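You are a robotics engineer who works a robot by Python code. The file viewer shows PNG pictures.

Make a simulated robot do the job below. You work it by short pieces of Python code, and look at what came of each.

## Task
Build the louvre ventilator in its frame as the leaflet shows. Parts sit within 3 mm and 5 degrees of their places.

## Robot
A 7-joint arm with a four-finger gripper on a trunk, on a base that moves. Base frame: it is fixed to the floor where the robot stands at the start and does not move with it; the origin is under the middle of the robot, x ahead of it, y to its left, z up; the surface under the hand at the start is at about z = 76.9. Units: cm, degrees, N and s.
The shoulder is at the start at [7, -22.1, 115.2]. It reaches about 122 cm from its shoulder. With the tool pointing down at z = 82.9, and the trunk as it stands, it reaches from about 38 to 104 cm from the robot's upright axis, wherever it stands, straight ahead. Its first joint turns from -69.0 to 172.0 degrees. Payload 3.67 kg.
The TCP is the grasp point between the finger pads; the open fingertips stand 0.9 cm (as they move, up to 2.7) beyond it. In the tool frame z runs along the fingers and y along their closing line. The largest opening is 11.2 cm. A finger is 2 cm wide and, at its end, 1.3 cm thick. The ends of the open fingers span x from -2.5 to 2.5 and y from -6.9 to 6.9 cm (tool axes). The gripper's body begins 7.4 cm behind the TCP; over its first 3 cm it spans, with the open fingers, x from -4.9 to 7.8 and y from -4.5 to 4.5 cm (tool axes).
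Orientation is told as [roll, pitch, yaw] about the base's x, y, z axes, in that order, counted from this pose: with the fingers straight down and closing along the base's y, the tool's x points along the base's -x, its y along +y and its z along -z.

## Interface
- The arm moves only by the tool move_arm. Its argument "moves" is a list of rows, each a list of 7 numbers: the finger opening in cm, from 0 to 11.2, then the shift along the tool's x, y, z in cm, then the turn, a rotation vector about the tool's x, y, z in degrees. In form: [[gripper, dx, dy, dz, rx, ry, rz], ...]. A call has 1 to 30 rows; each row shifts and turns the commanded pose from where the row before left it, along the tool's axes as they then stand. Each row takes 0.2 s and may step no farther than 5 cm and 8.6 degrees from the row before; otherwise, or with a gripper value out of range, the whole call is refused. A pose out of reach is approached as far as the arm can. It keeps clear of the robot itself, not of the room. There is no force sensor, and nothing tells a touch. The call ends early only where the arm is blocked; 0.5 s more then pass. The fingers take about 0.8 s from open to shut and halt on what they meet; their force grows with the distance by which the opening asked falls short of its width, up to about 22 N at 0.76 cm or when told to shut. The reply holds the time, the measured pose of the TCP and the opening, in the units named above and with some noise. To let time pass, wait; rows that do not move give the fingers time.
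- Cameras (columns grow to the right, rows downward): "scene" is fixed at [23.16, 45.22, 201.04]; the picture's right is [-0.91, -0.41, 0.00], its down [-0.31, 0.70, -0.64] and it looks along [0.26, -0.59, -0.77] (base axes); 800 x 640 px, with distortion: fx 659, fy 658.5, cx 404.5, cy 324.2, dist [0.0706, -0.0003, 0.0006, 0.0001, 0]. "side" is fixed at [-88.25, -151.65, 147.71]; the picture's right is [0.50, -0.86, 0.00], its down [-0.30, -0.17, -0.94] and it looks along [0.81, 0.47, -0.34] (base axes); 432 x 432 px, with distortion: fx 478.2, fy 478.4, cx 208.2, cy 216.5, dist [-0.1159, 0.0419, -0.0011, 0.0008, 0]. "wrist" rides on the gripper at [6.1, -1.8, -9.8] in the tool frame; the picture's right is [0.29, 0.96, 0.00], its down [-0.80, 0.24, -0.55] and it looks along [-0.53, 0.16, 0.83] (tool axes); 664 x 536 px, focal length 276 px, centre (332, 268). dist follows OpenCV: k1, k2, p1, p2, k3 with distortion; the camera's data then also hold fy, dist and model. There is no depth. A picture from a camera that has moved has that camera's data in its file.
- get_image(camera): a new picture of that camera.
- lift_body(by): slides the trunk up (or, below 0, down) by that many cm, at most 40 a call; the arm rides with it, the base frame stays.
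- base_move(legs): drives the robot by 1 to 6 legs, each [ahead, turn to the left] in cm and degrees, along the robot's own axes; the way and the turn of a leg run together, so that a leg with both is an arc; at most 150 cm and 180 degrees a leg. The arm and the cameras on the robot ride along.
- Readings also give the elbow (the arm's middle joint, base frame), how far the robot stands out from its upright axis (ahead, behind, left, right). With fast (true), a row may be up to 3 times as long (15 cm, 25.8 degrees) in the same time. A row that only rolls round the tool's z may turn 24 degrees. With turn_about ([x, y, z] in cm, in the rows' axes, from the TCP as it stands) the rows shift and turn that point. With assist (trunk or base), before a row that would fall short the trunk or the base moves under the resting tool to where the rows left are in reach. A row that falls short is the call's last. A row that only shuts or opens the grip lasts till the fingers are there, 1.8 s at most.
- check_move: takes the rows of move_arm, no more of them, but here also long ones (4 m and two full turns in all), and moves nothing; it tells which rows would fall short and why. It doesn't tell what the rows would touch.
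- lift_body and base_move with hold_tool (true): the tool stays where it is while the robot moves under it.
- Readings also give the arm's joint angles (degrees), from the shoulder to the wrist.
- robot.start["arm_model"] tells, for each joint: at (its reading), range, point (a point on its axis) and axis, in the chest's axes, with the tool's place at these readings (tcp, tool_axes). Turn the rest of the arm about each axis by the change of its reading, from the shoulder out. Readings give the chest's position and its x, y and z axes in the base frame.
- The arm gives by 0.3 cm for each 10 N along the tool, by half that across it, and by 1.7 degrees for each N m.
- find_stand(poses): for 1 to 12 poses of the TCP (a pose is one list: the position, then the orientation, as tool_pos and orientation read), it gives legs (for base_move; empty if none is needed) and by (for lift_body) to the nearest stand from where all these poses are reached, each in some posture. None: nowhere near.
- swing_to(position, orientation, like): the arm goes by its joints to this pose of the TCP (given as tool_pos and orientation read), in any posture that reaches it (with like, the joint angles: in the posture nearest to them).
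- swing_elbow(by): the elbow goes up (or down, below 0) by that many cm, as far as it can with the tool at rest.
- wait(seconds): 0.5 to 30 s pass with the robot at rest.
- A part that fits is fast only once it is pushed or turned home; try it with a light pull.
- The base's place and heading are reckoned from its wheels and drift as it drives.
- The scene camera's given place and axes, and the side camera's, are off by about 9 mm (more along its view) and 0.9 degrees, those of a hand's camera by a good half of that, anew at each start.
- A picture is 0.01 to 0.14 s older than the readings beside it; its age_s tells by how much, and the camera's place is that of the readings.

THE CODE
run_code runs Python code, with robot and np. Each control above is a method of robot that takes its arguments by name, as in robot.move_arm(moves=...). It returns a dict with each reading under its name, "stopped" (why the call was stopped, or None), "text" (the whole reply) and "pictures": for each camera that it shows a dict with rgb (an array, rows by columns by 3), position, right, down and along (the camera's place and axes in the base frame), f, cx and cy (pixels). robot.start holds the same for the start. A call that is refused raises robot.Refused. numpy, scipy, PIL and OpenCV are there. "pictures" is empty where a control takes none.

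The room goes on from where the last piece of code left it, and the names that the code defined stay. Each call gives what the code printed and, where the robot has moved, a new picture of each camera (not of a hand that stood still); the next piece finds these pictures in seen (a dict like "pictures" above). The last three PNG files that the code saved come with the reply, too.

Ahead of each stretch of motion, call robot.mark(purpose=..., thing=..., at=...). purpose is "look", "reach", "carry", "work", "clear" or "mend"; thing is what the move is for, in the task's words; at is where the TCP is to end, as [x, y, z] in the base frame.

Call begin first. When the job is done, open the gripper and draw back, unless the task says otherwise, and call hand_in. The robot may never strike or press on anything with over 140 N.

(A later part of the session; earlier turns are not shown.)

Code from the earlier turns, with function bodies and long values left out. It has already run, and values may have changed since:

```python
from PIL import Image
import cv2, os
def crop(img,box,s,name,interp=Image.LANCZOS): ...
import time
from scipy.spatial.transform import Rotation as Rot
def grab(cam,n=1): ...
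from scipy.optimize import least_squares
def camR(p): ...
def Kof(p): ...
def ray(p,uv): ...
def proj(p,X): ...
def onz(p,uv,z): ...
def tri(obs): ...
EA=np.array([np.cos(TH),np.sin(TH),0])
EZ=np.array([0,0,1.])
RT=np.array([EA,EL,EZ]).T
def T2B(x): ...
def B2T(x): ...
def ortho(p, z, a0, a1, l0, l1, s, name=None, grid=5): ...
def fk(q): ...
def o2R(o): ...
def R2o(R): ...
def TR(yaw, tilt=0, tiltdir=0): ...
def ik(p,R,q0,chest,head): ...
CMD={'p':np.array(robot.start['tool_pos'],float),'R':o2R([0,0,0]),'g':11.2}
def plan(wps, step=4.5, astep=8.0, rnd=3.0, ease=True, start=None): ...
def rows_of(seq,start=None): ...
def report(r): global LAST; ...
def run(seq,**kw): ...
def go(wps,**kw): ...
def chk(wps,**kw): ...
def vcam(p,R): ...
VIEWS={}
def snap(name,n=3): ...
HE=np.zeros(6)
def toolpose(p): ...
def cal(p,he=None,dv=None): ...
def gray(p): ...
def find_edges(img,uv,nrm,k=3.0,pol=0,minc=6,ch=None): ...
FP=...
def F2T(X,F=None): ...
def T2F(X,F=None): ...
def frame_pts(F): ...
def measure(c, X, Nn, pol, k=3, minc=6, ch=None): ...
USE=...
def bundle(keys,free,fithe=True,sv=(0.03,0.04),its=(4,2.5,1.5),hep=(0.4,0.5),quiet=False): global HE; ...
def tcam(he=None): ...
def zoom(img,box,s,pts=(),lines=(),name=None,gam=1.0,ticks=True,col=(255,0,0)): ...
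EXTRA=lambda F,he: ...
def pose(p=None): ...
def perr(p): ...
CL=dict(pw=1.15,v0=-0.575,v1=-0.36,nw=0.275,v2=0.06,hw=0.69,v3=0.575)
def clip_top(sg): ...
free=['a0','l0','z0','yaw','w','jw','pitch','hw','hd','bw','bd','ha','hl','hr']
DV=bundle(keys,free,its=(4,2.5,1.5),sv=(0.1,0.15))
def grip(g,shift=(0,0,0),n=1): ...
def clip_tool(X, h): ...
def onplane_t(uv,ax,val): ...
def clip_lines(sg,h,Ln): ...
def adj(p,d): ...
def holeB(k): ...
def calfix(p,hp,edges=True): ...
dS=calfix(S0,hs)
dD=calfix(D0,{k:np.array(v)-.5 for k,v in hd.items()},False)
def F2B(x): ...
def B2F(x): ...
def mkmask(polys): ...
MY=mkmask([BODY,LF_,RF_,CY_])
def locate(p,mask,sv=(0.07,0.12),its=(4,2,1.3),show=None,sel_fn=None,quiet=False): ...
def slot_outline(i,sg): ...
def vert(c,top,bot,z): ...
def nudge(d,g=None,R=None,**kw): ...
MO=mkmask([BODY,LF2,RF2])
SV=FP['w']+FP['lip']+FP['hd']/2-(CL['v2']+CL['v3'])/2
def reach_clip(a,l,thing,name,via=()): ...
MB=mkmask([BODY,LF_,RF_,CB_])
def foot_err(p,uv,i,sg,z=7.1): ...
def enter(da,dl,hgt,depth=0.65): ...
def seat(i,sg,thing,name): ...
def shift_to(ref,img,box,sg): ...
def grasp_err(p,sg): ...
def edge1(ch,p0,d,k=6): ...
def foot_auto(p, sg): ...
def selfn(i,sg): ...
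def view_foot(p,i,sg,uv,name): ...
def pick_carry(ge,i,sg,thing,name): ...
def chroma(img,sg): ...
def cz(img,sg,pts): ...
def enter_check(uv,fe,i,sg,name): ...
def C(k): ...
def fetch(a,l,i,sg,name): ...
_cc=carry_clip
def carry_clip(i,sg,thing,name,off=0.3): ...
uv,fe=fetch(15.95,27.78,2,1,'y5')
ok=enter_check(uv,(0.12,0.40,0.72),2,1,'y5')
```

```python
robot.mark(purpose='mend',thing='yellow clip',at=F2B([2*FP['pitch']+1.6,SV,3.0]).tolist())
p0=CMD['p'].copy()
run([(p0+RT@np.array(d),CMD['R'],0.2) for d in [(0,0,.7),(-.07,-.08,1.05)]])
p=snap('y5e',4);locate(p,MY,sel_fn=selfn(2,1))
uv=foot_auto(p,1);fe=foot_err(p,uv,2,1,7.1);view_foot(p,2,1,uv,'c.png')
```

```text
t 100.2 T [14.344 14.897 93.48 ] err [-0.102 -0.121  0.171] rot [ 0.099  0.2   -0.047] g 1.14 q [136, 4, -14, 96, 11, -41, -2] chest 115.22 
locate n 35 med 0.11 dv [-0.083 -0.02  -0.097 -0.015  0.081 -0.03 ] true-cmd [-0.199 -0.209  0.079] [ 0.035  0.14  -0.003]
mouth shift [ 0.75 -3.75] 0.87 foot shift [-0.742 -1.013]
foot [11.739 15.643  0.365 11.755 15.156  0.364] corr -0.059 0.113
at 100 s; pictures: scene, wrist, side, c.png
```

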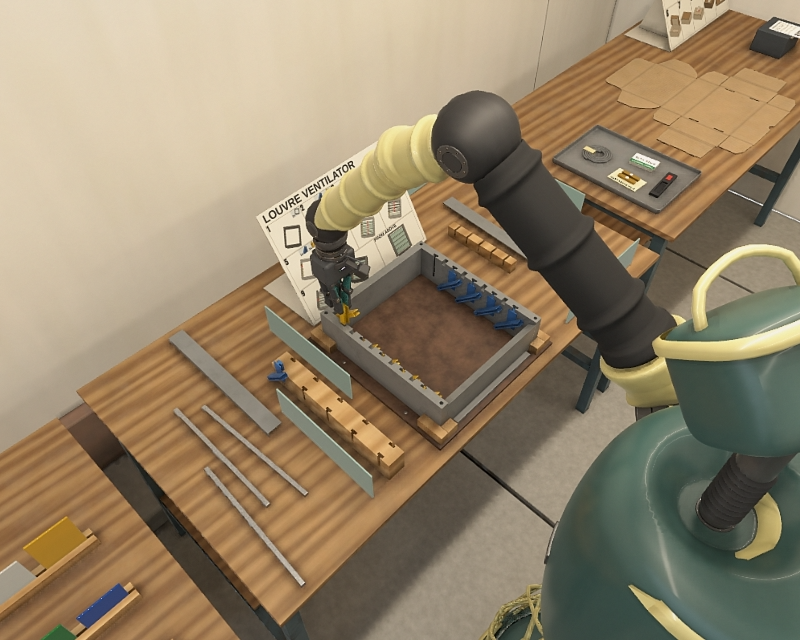

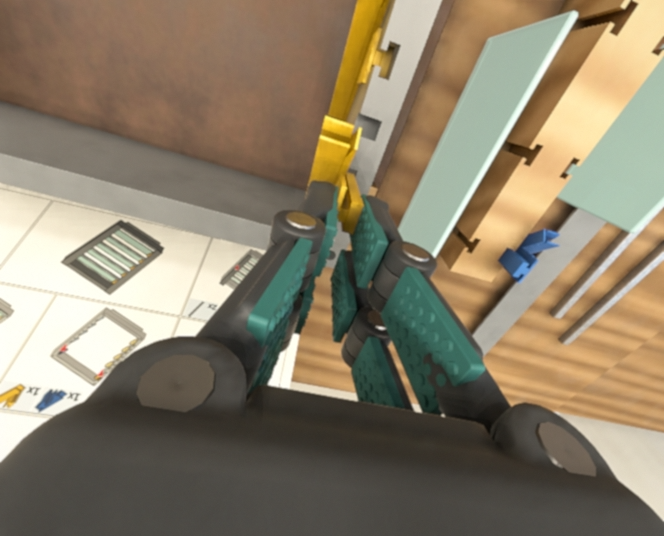

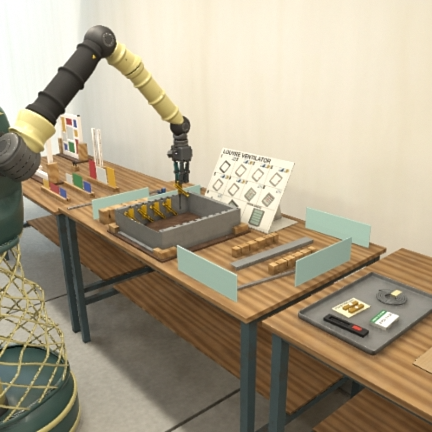

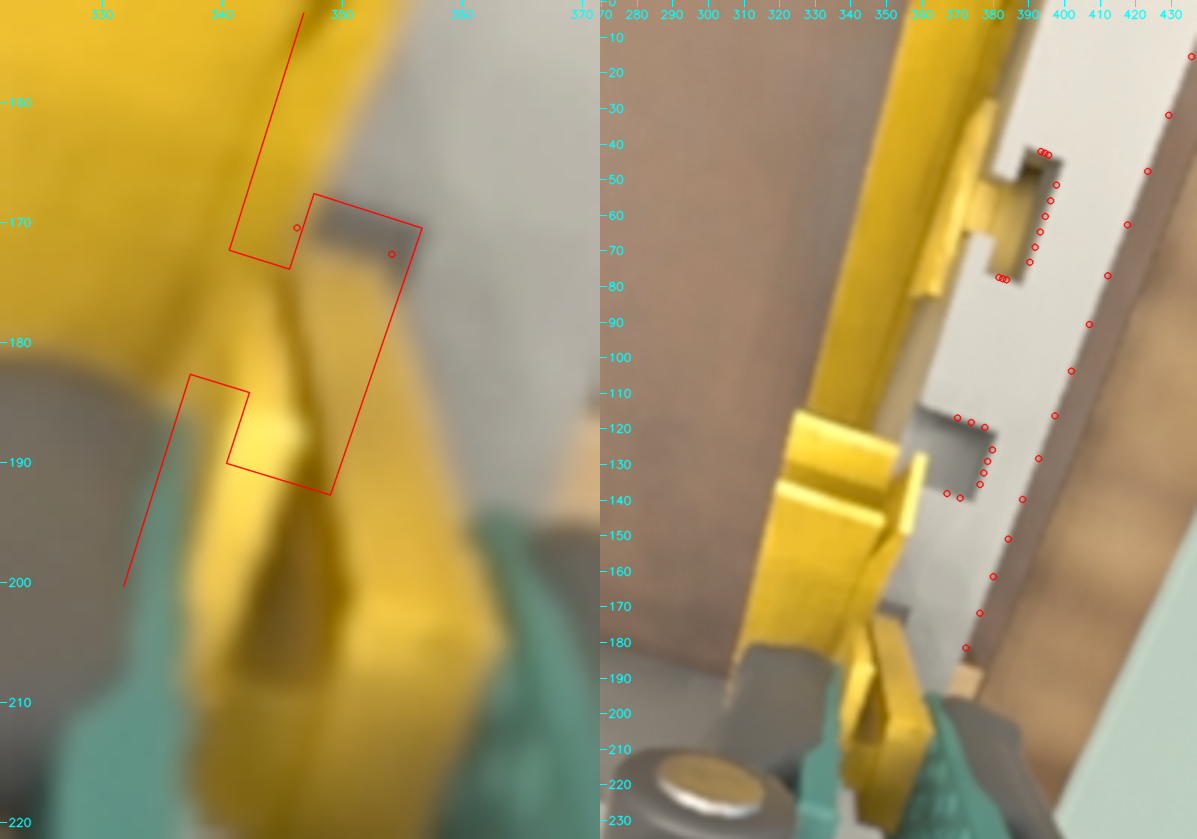

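```python
ch=chroma(p['rgb'],1)
e0=edge1(ch,(350,173),(-.28,.96),3);e1=edge1(ch,(355,181),(-.98,.17),3);print(e0,e1)
r0=edge1(chroma(VIEWS['y1e']['rgb'],1),(351,172.5),(-.28,.96),3);r1=edge1(chroma(VIEWS['y1e']['rgb'],1),(356,181),(-.98,.17),3);print(r0,r1)
d=np.linalg.solve([(-.28,.96),(-.98,.17)],[(e0-r0)@(-.28,.96),(e1-r1)@(-.98,.17)]);uv=np.array([(354.9,173.7),(347,171.5)])+d;print(uv)
fe=foot_err(p,uv,2,1,7.12)
def enter(da,dl,hgt,depth=0.5):
    p0=CMD['p'].copy();tot=hgt+depth
    seq=[(p0+RT@np.array([da*k,dl*k,-z]),CMD['R'],0.2) for k,z in [(1,0),(1,hgt*.35),(1,hgt*.8),(1,hgt+.15),(1,tot)]]
    return run(seq)
ok=enter_check(uv,(fe[0],fe[1]-0.02,fe[2]),2,1,'y5')
```

```text
[350.048 172.837] [355.702 180.878]
[350.914 172.796] [356.05  180.991]
[[354.608 173.908]
 [346.708 171.708]]
foot [11.802 15.695  0.345 11.818 15.206  0.344] corr -0.123 0.062
t 101.7 T [14.252 14.916 92.72 ] err [-0.072 -0.143  0.255] rot [ 0.099  0.3   -0.047] g 1.14 q [135, 5, -14, 96, 11, -40, -2] chest 115.23 
locate n 35 med 0.12 dv [-0.101 -0.048 -0.151 -0.046  0.063  0.01 ] true-cmd [-0.184 -0.158  0.2  ] [ 0.088  0.232 -0.008]
foot [11.657 15.778 -0.254 11.673 15.292 -0.255] corr 0.023 -0.022
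slip [0.   0.25] z lag 0.2 OK
at 102 s; pictures: scene, wrist, side, c.png
```

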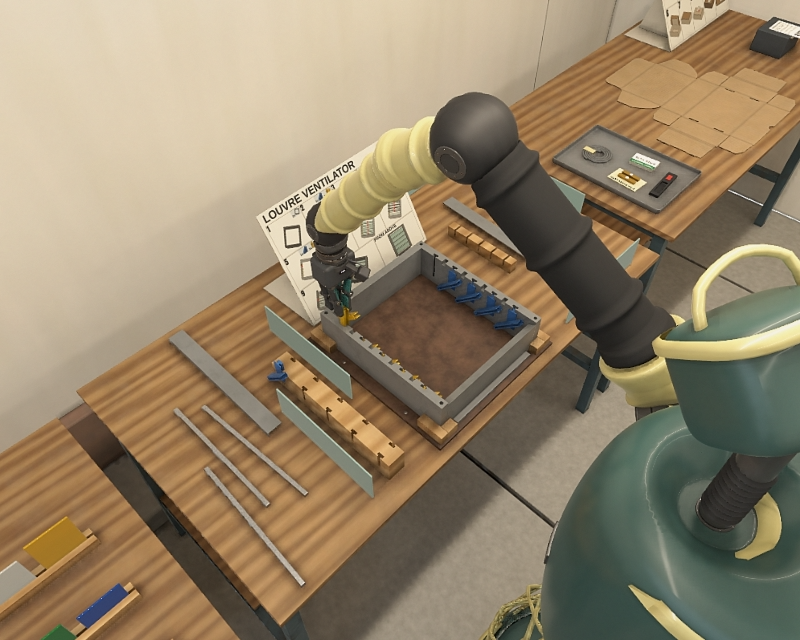

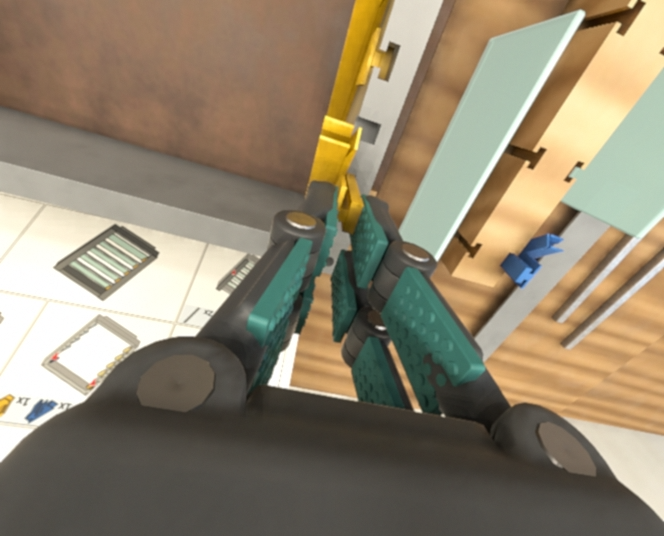

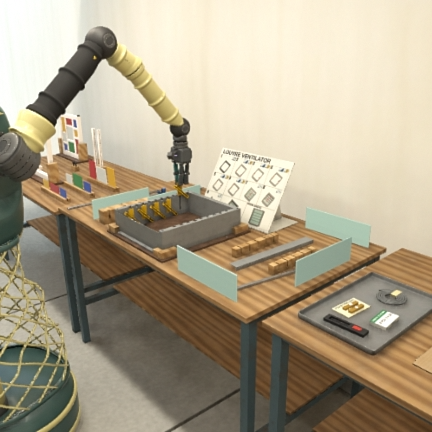

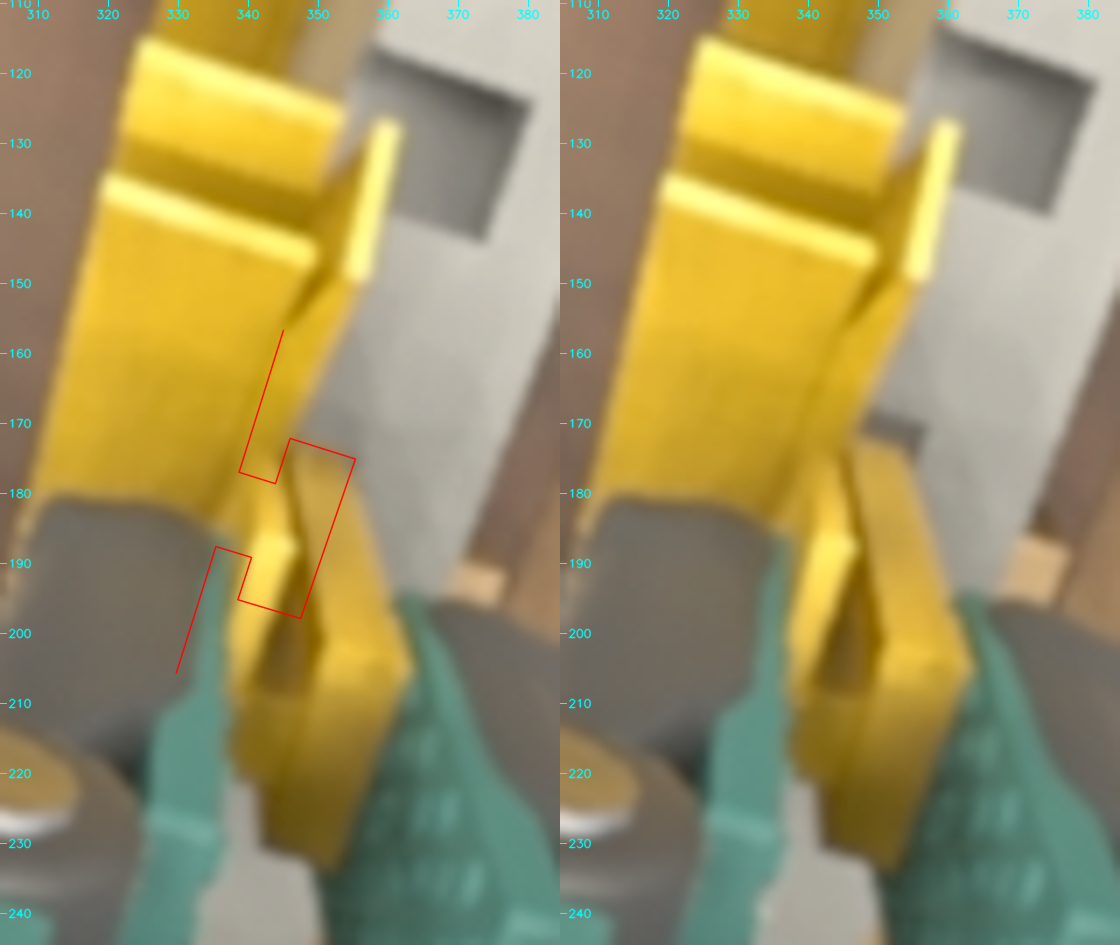

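```python
def seat(i,sg,thing,name,da=0):
    t,R=VIEWS[name+'f']['true'];dz=B2F(t)[2]-3.05
    p0=CMD['p'].copy()
    r=run([(p0-[0,0,dz*k]+EA*da*k,CMD['R'],0.2) for k in (.15,.4,.7,.9,1)])
    assert r['tool_pos'][2]-CMD['p'][2]<0.55
    robot.mark(purpose='clear',thing=thing,at=CMD['p'].tolist())
    grip(2.5,n=1)
    p=snap(name+'h',3)
    t,R=locate(p,MO,sel_fn=lambda X:(np.abs(X[:,0]-i*FP['pitch'])>1.2)&((X[:,1]*sg>0)|(X[:,0]>i*FP['pitch']+9)));c=cal(p,HE,p['dv'])
    return zoom(p['rgb'],(310,120,400,240),7,(),[proj(c,F2B(clip_top(sg)+[i*FP['pitch'],sg*SV,-1.08]))],gam=.8)
robot.mark(purpose='carry',thing='yellow clip',at=F2B([2*FP['pitch']+1.6,SV,3.0]).tolist())
Image.fromarray(seat(2,1,'yellow clip','y5',0.09)).save('a.png')
uv,fe=fetch(15.82,31.72,2,-1,'b5')
```

```text
t 103.0 T [14.408 14.984 88.99 ] err [-0.005 -0.075  0.211] rot [-0.1   -0.    -0.147] g 1.14 q [132, 5, -13, 96, 11, -37, -2] chest 115.23 
t 103.5 T [14.441 14.953 88.95 ] err [ 0.027 -0.106  0.171] rot [-0.1   -0.    -0.147] g 2.54 q [132, 5, -14, 96, 11, -37, -2] chest 115.23 
locate n 52 med 0.24 dv [-0.136 -0.048 -0.098 -0.002 -0.131  0.033] true-cmd [-0.175 -0.162  0.104] [-0.056  0.128 -0.027]
t 105.6 T [17.315 31.659 85.55 ] err [-0.005 -0.061  0.05 ] rot [-0.102  0.299  0.   ] g 2.54 q [124, -5, -8, 84, 15, -42, 8] chest 115.19 
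shift px [-0.25 -0.75] 0.99 dx 0.02 y 0.09
t 106.8 T [17.205 31.725 85.53 ] err [-0.097 -0.076  0.03 ] rot [-0.102  0.299  0.   ] g 1.13 q [124, -5, -8, 84, 15, -42, 8] chest 115.19 
t 111.4 T [ 14.596 -15.327  94.   ] err [ 0.072 -0.144  0.371] rot [-0.101  0.3   -0.147] g 1.13 q [140, 25, -28, 91, 1, -43, -18] chest 115.2 
locate n 47 med 0.11 dv [-0.101  0.104 -0.016  0.046  0.064 -0.054] true-cmd [-0.129 -0.059  0.279] [-0.068  0.268 -0.077]
mouth shift [-0.25 -2.  ] 1.0 foot shift [ 0.793 -0.869]
foot [ 11.786 -15.592   0.89   11.783 -15.093   0.89 ] corr -0.097 -0.17
at 111 s; pictures: scene, wrist, side, a.png, b.png, c.png
```

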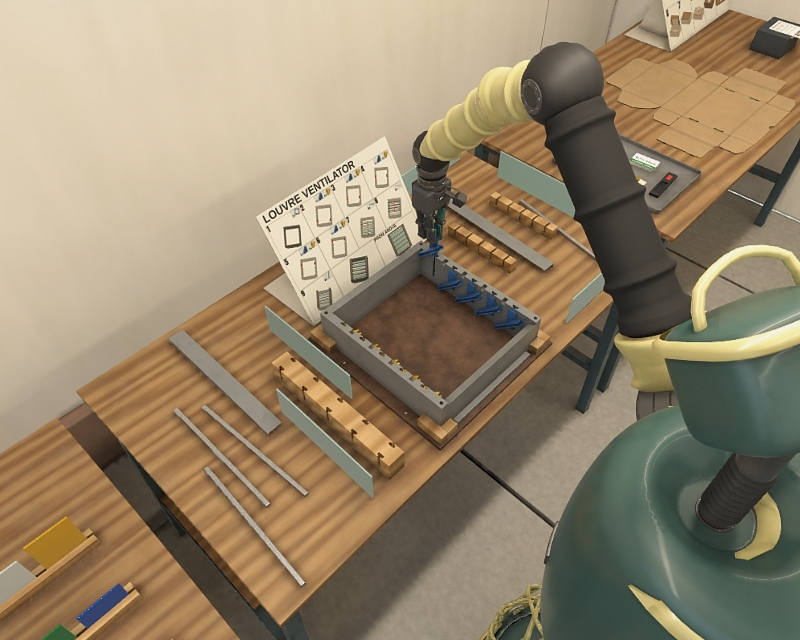

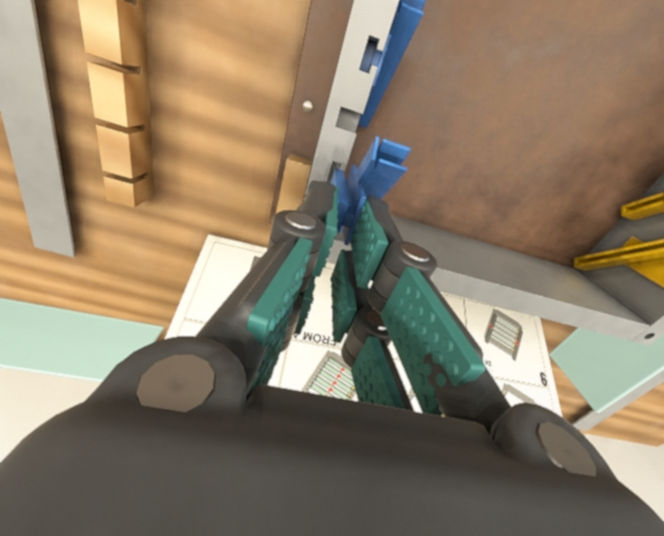

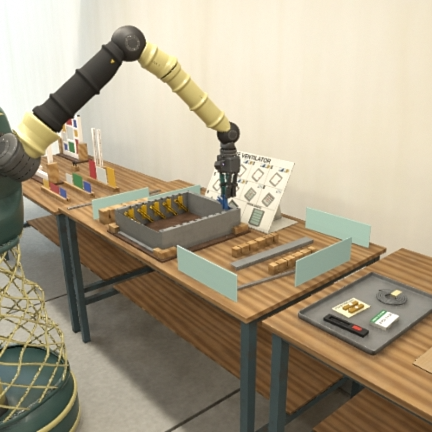

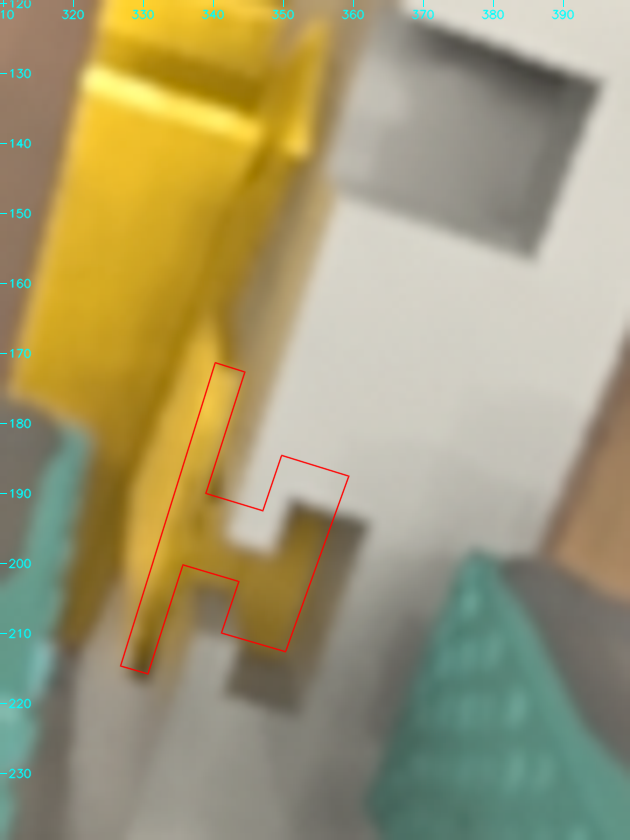

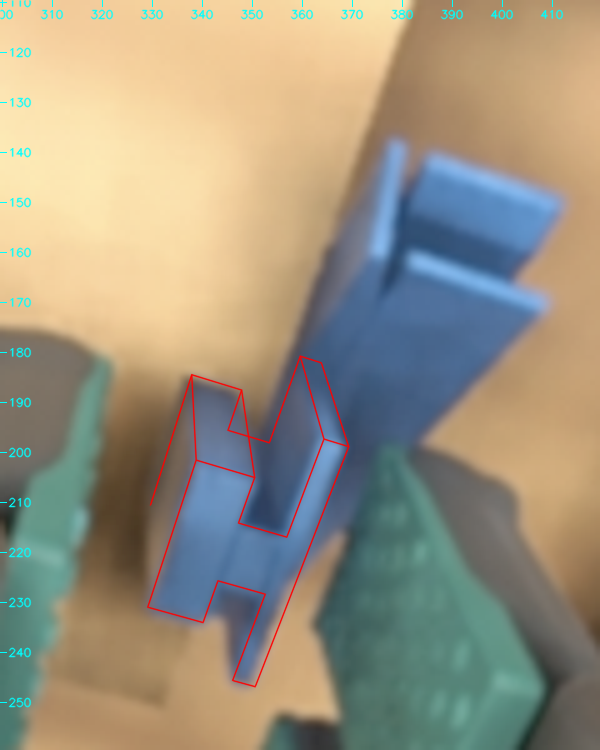

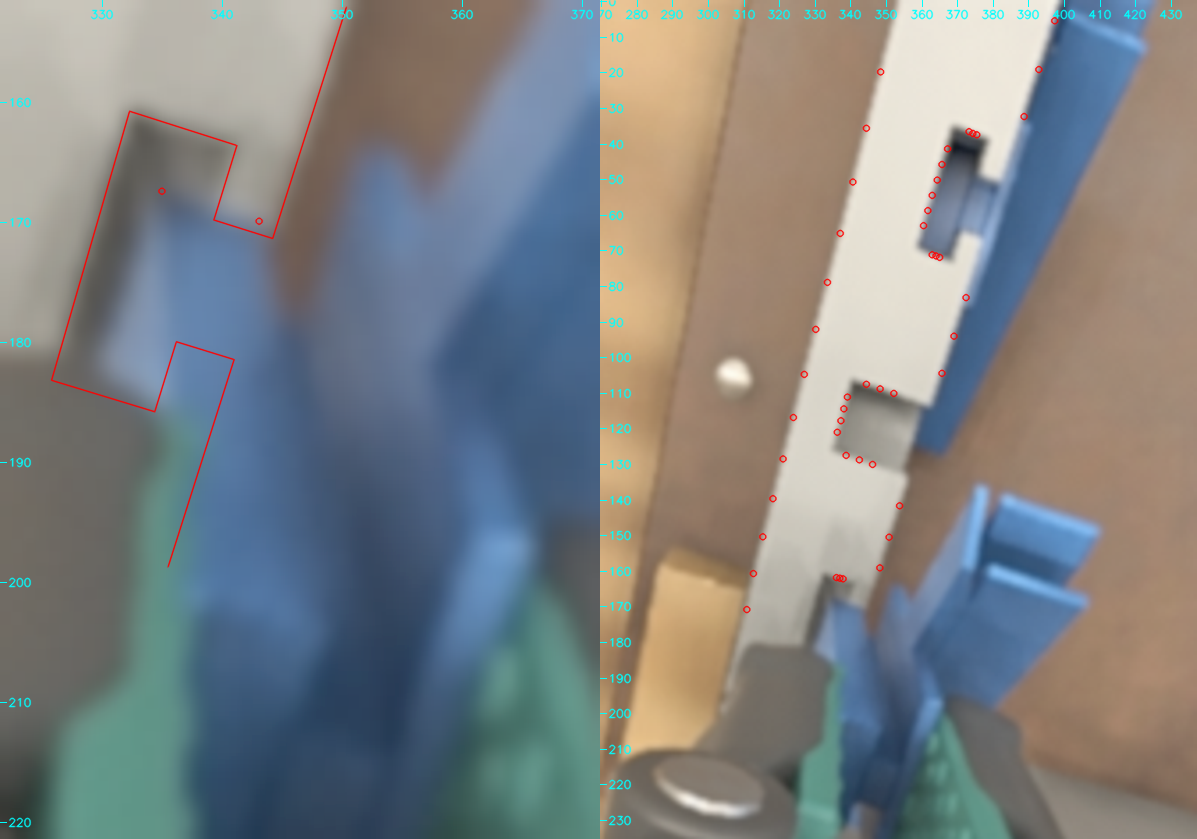

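```python
ok=enter_check(uv,(-0.115,-0.155,0.89),2,-1,'b5')
assert ok or (VIEWS['b5f']['true'][0][2]-VIEWS['b5f']['cmd']['p'][2])<0.36
Image.fromarray(seat(2,-1,'blue clip','b5')).save('a.png')
S1=grab('scene',6);D1=grab('side',6)
```

```text
t 112.8 T [ 14.387 -15.425  92.51 ] err [-0.023 -0.087  0.271] rot [-0.1   -0.     0.053] g 1.13 q [139, 25, -28, 92, 1, -42, -18] chest 115.2 
locate n 40 med 0.12 dv [-0.055 -0.011 -0.094  0.046  0.039  0.011] true-cmd [-0.146 -0.045  0.213] [-0.109  0.019  0.042]
foot [ 11.684 -15.743  -0.575  11.681 -15.244  -0.576] corr 0.005 -0.02
slip [0. 0.] z lag 0.21 OK
t 114.3 T [ 14.265 -15.555  88.85 ] err [-0.145 -0.217  0.084] rot [ 0.     0.    -0.047] g 1.13 q [136, 27, -26, 91, 1, -39, -18] chest 115.2 
t 115.1 T [ 14.455 -15.464  88.94 ] err [ 0.045 -0.126  0.174] rot [0.2   0.001 0.053] g 2.51 q [136, 27, -26, 91, 2, -39, -18] chest 115.2 
locate n 46 med 0.21 dv [-0.113  0.028  0.026  0.063  0.031 -0.026] true-cmd [-0.123  0.011  0.113] [0.128 0.018 0.033]
at 115 s; pictures: scene, wrist, side, c.png, a.png
```

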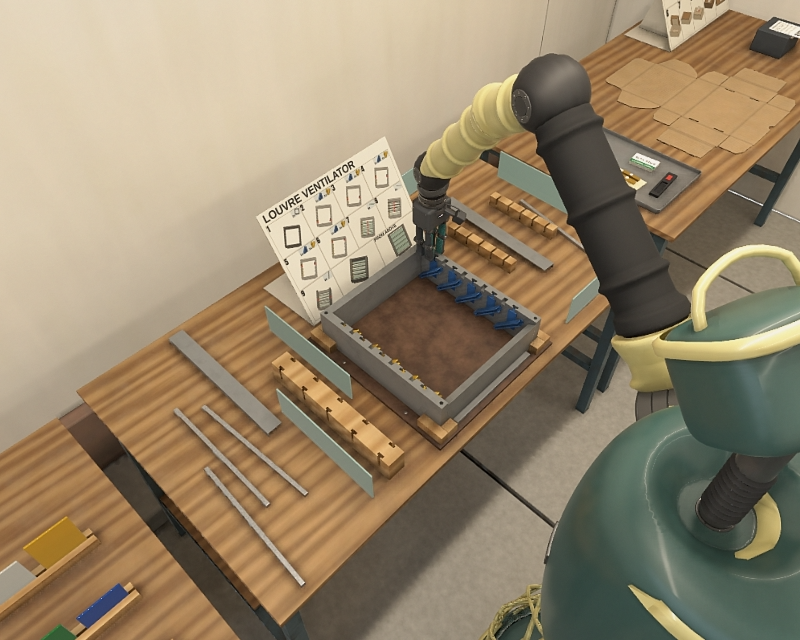

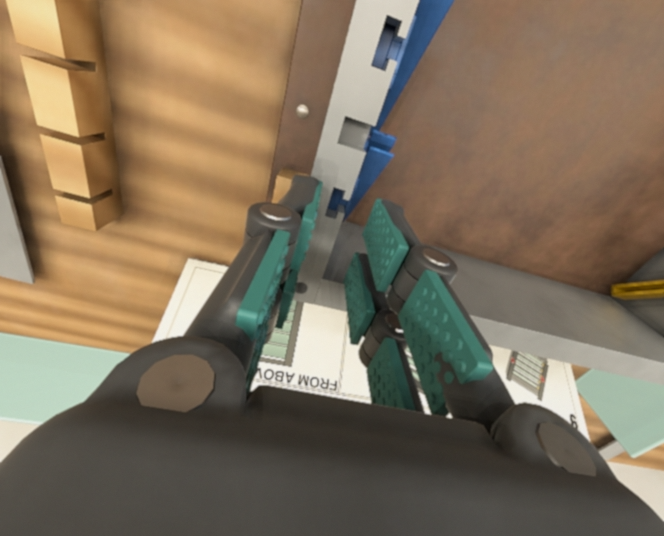

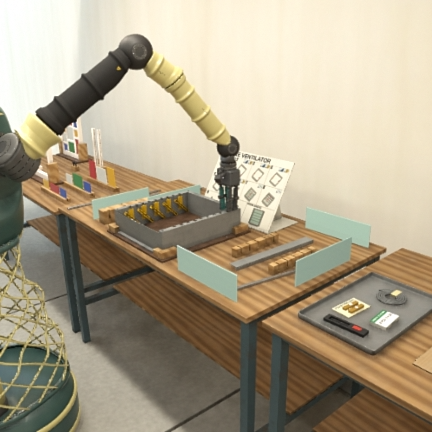

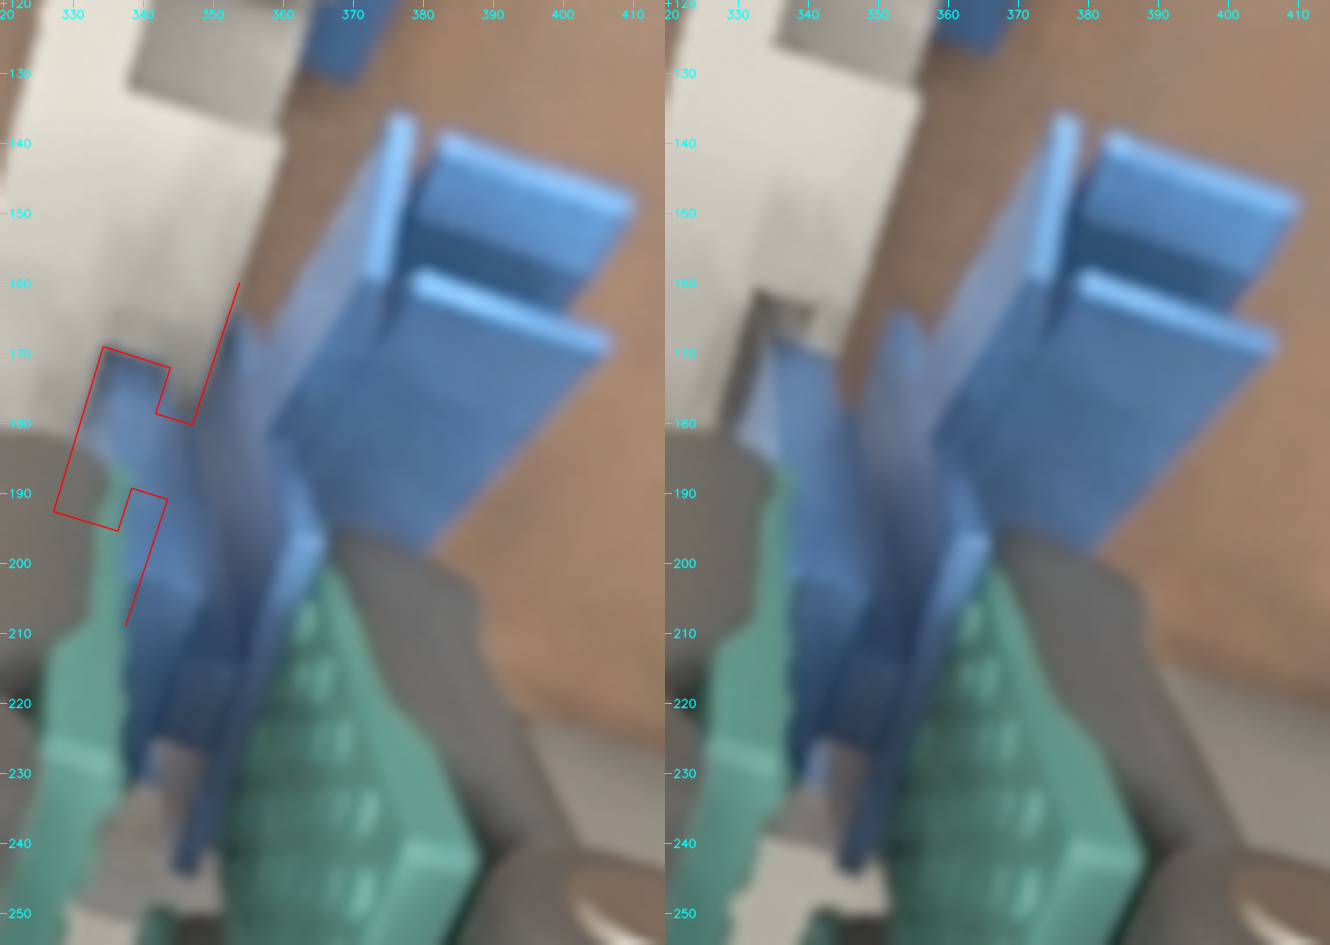

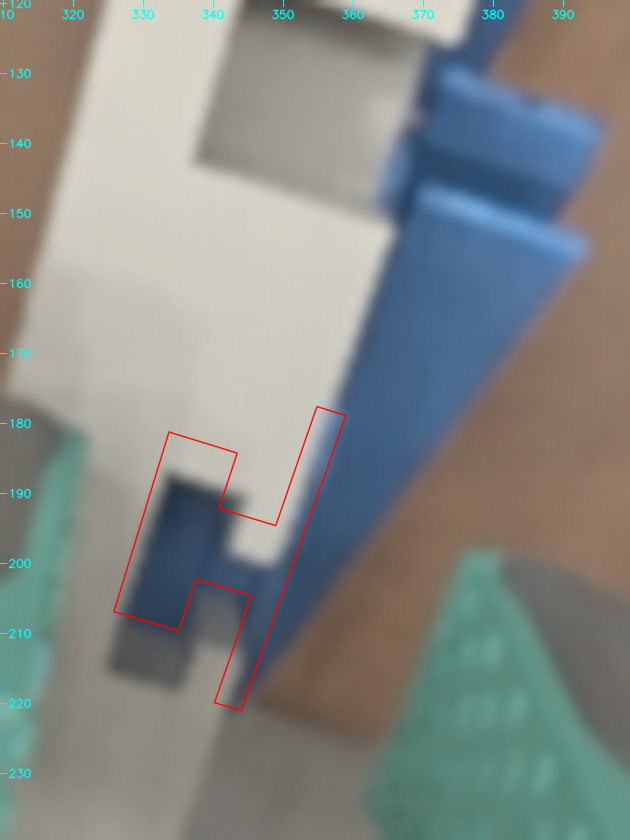

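```python
def rect(c,org,ex,ey,x0,x1,y0,y1,s,grid=1,gam=1.0):
    # plane org + x*ex + y*ey (base axes); x to the right, y up
    W=int((x1-x0)*s);H=int((y1-y0)*s)
    xx=x0+(np.arange(W)+.5)/s;yy=y1-(np.arange(H)+.5)/s
    Xg,Yg=np.meshgrid(xx,yy);X=np.array(org)+Xg.reshape(-1,1)*ex+Yg.reshape(-1,1)*ey
    uv=proj(c,X);uv[(X-c['position'])@c['along']<=0]=-10;uv=uv.reshape(H,W,2).astype(np.float32)
    im=cv2.remap(c['rgb'],uv[...,0],uv[...,1],cv2.INTER_CUBIC)
    if gam!=1: im=(255*(im/255.)**gam).astype(np.uint8)
    if grid:
        ov=im.copy()
        for x in np.arange(np.ceil(x0/grid)*grid,x1,grid): cv2.line(ov,(int((x-x0)*s),0),(int((x-x0)*s),H),(255,255,255),1)
        for y in np.arange(np.ceil(y0/grid)*grid,y1,grid): cv2.line(ov,(0,int((y1-y)*s)),(W,int((y1-y)*s)),(255,255,255),1)
        im=cv2.addWeighted(im,.75,ov,.25,0)
        for x in np.arange(np.ceil(x0/grid)*grid,x1,grid): cv2.putText(im,'%g'%round(x,2),(int((x-x0)*s)+2,12),0,.42,(255,0,0),1,cv2.LINE_AA)
        for y in np.arange(np.ceil(y0/grid)*grid,y1,grid): cv2.putText(im,'%g'%round(y,2),(2,int((y1-y)*s)-2),0,.42,(255,0,0),1,cv2.LINE_AA)
    return im
def C(k):
    p=VIEWS[k];return cal(p,HE,p['dv'] if 'dv' in p else DV.get(k))
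FA=F2B([1,0,0])-F2B([0,0,0]);FL_=F2B([0,1,0])-F2B([0,0,0])
# lip corners from the rack views
for ks,pts in [(('y1a','y1b'),None)]: pass
print('free edge l from y1b', B2T(onz(C('y1b'),[(327.3,117),(321.5,137.7),(357.5,127),(352,148.5),(363,129.3)],83.4)))
a=rect(C('jambL'),T2B([-7.62,25.75,84.22]),EA,EZ,-5,5.5,-9,1,75)
b=rect(C('y2e'),T2B([-7.62,27.65+3.85+.575+1.3,84.22]),EA,EZ,-5,5.5,-9,1,75)
Image.fromarray(np.hstack([a,b])).save('a.png')
a=rect(C('b3e'),F2B([-FP['pitch'],SV-1.9,0]),FA,EZ,-5,5.5,-10,0,75)
b=rect(C('b5e'),F2B([2*FP['pitch'],SV-1.9,0]),FA,EZ,-5,5.5,-10,0,75)
Image.fromarray(np.hstack([a,b])).save('b.png')
a=rect(adj(S1,dS),F2B([0,-SV+1.9,0]),FA,EZ,-19,19,-11,2,40,2)
b=rect(adj(D1,dD),F2B([0,SV-1.9,0]),FA,EZ,-19,19,-11,2,40,2)
Image.fromarray(np.vstack([a,b])).save('c.png')
```

```text
free edge l from y1b [[-18.804  25.704  83.4  ]
 [-18.058  25.693  83.4  ]
 [-18.824  26.901  83.4  ]
 [-18.041  26.956  83.4  ]
 [-18.812  27.129  83.4  ]]
at 115 s; pictures: a.png, b.png, c.png
```

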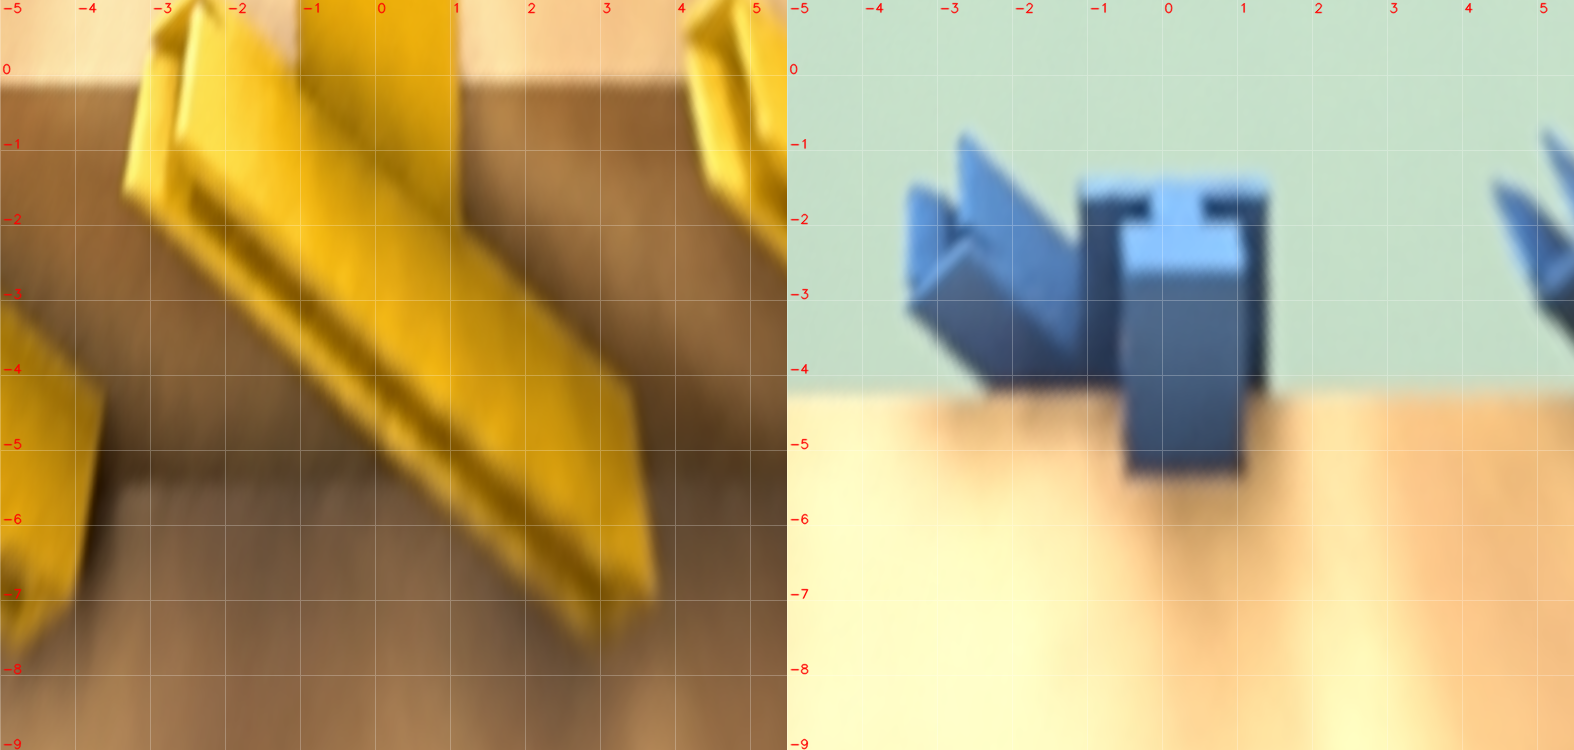

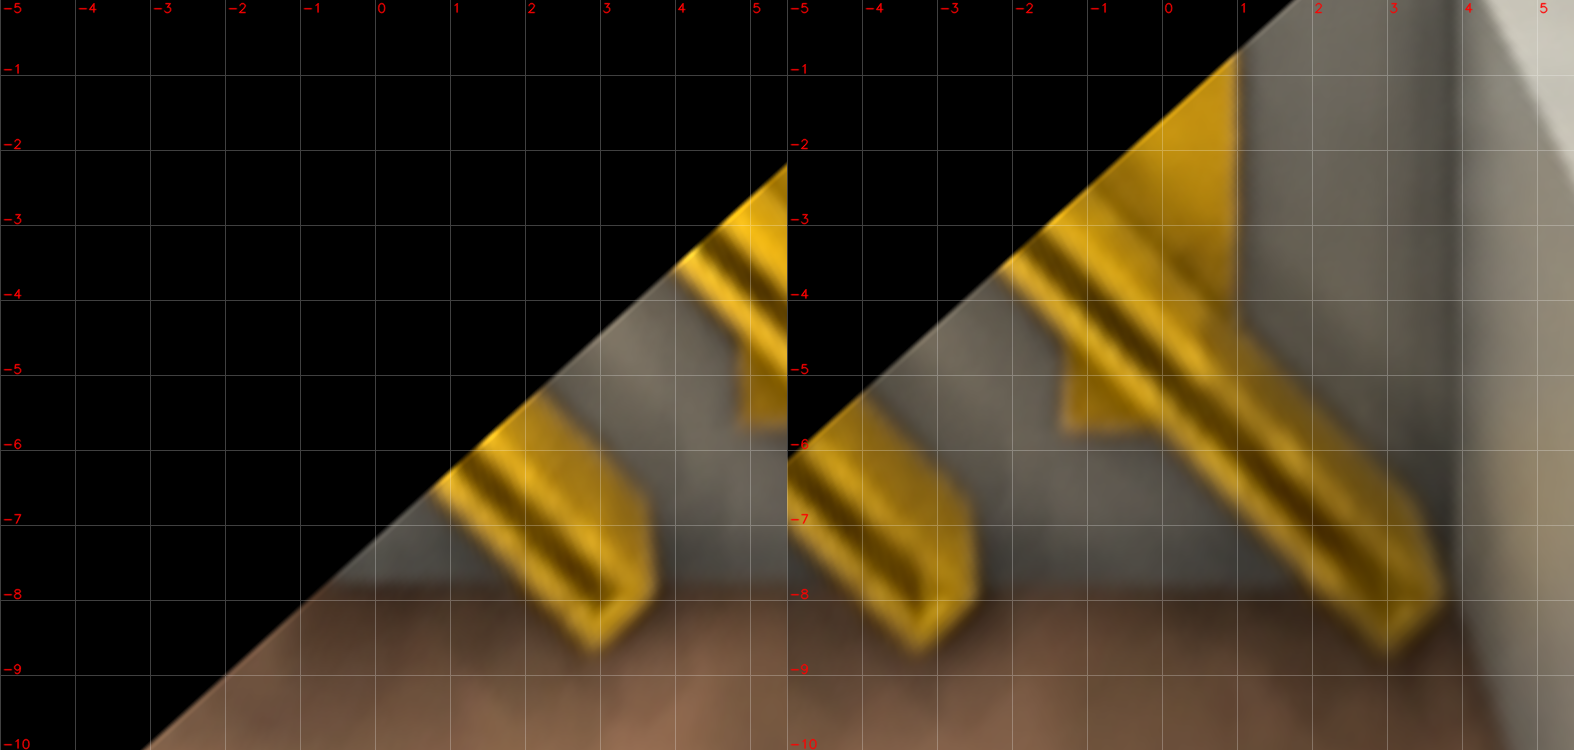

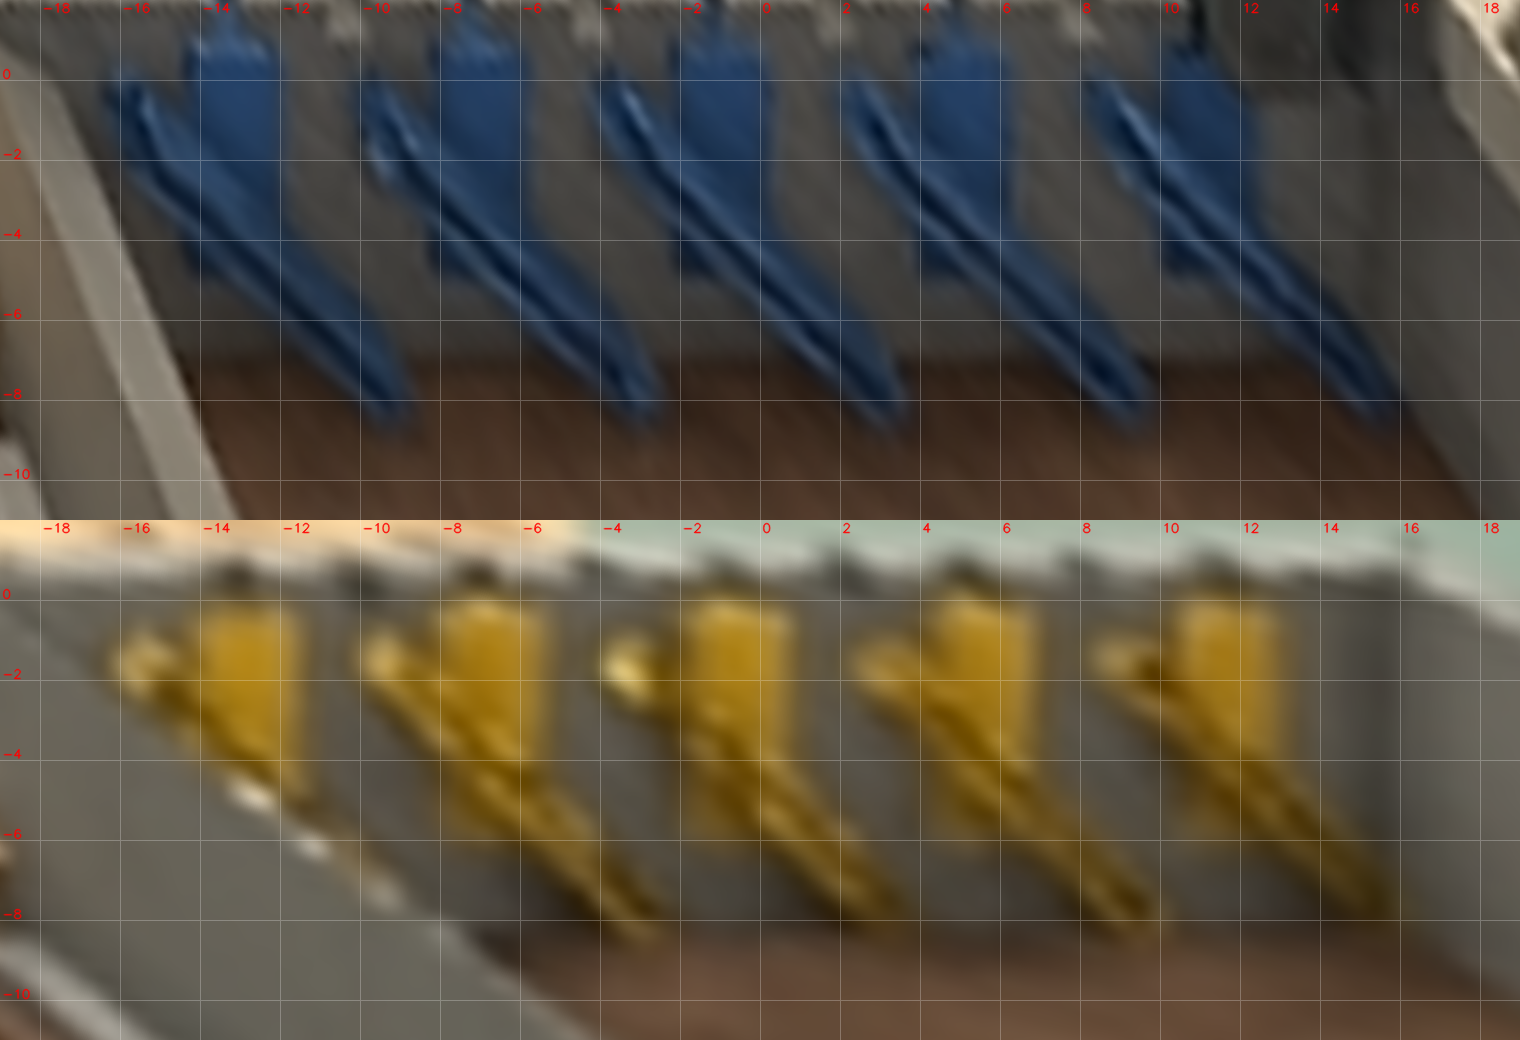

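```python
def prior_dv(p):
    t,R=toolpose(p)
    return np.r_[((p['tool_pos']-t)+(p['cmd']['p']-t)*.3)@RT/2.3,(Rot.from_matrix(o2R(p['ori'])@R.T).as_rotvec(degrees=True)+.2*Rot.from_matrix(p['cmd']['R']@R.T).as_rotvec(degrees=True))@RT/2.2]
keys=['start','jambL','y1a']+[c+str(i)+s for c in 'yb' for i in range(1,6) for s in 'eh']
def maskfor(k): return None if k in('start','jambL','y1a') else (MO if k[-1]=='h' else (MY if k[0]=='y' else MB))
def bundle2(keys,free,its=(2.5,1.3)):
    global HE
    dv={k:np.array(VIEWS[k].get('dv',DV.get(k))) for k in keys};d0={k:prior_dv(VIEWS[k]) for k in keys}
    from scipy.sparse import lil_matrix
    for kk in its:
        Xf,Nf,Po=frame_pts(FP);X=F2B(Xf);M={}
        for k in keys:
            c=cal(VIEWS[k],HE,dv[k]);m=maskfor(k)
            if m is None: vis=USE[k](Xf)
            else:
                u=proj(c,X);vis=((X-c['position'])@c['along']>1)&(u[:,0]>4)&(u[:,0]<659)&(u[:,1]>4)&(u[:,1]<531)
                vis[vis]=~m[u[vis,1].round().astype(int),u[vis,0].round().astype(int)]
                sg=1 if k[0]=='y' else -1;i=int(k[1])-3
                vis&=selfn(i+(1 if k[-1]=='h' else 0),sg)(Xf)
            sel=np.where(vis)[0];uv,n,ok=measure(c,X[sel],Nf[sel]@RT.T,Po[sel],kk);M[k]=(sel[ok],uv[ok],n[ok])
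        nf=len(free)
        def f(x):
            F=dict(FP);F.update(zip(free,x[:nf]));he=x[nf:nf+6];d=x[nf+6:].reshape(-1,6);X=T2B(F2T(frame_pts(F)[0],F));res=[]
            for i,k in enumerate(keys):
                sel,uv,n=M[k];e=((proj(cal(VIEWS[k],he,d[i]),X[sel])-uv)*n).sum(1)
                res+=[np.sign(e)*np.sqrt(np.log1p((e/.3)**2))*.7,(d[i,:3]-d0[k][:3])/.05,(d[i,3:]-d0[k][3:])/.07]
            return np.concatenate(res+EXTRA(F,he))
        x0=np.r_[[FP[k] for k in free],HE,np.concatenate([dv[k] for k in keys])]
        sp=lil_matrix((len(f(x0)),len(x0)),dtype=int);sp[:,:nf+6]=1;r0=0
        for i,k in enumerate(keys):
            n_=len(M[k][0])+6;sp[r0:r0+n_,nf+6+6*i:nf+12+6*i]=1;r0+=n_
        s=least_squares(f,x0,x_scale=.1,jac_sparsity=sp,max_nfev=40,tr_options=dict(atol=1e-10,btol=1e-10))
        FP.update(zip(free,s.x[:nf]));HE=s.x[nf:nf+6].copy();dv=dict(zip(keys,s.x[nf+6:].reshape(-1,6)))
    for k in keys: VIEWS[k]['dv']=dv[k]
    print({k:round(float(FP[k]),3) for k in free},HE);print('rms dv-prior',np.std([dv[k]-d0[k] for k in keys],0),np.mean([dv[k]-d0[k] for k in keys],0))
t0=time.time();bundle2(keys,free);print(time.time()-t0)
tc=tcam();FA=F2B([1,0,0])-F2B([0,0,0]);FL_=F2B([0,1,0])-F2B([0,0,0]);SV=FP['w']+FP['lip']+FP['hd']/2-(CL['v2']+CL['v3'])/2
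zoom(VIEWS['y1h']['rgb'],(280,0,470,130),7,name='a.png')
zoom(VIEWS['b1h']['rgb'],(300,0,490,150),7,name='b.png')
zoom(VIEWS['b1e']['rgb'],(300,0,490,150),7,name='c.png')
```

```text
{'a0': 0.381, 'l0': -0.3, 'z0': 85.892, 'yaw': 0.284, 'w': 14.969, 'jw': 2.041, 'pitch': 6.206, 'hw': 1.465, 'hd': 0.579, 'bw': 1.046, 'bd': 1.302, 'ha': 17.823, 'hl': 1.019, 'hr': 0.401} [-0.091 -0.088  0.071  0.303  0.416 -0.232]
rms dv-prior [0.047 0.051 0.034 0.021 0.018 0.037] [ 0.    -0.     0.     0.001 -0.     0.001]
14.038868427276611
at 115 s; pictures: a.png, b.png, c.png
```

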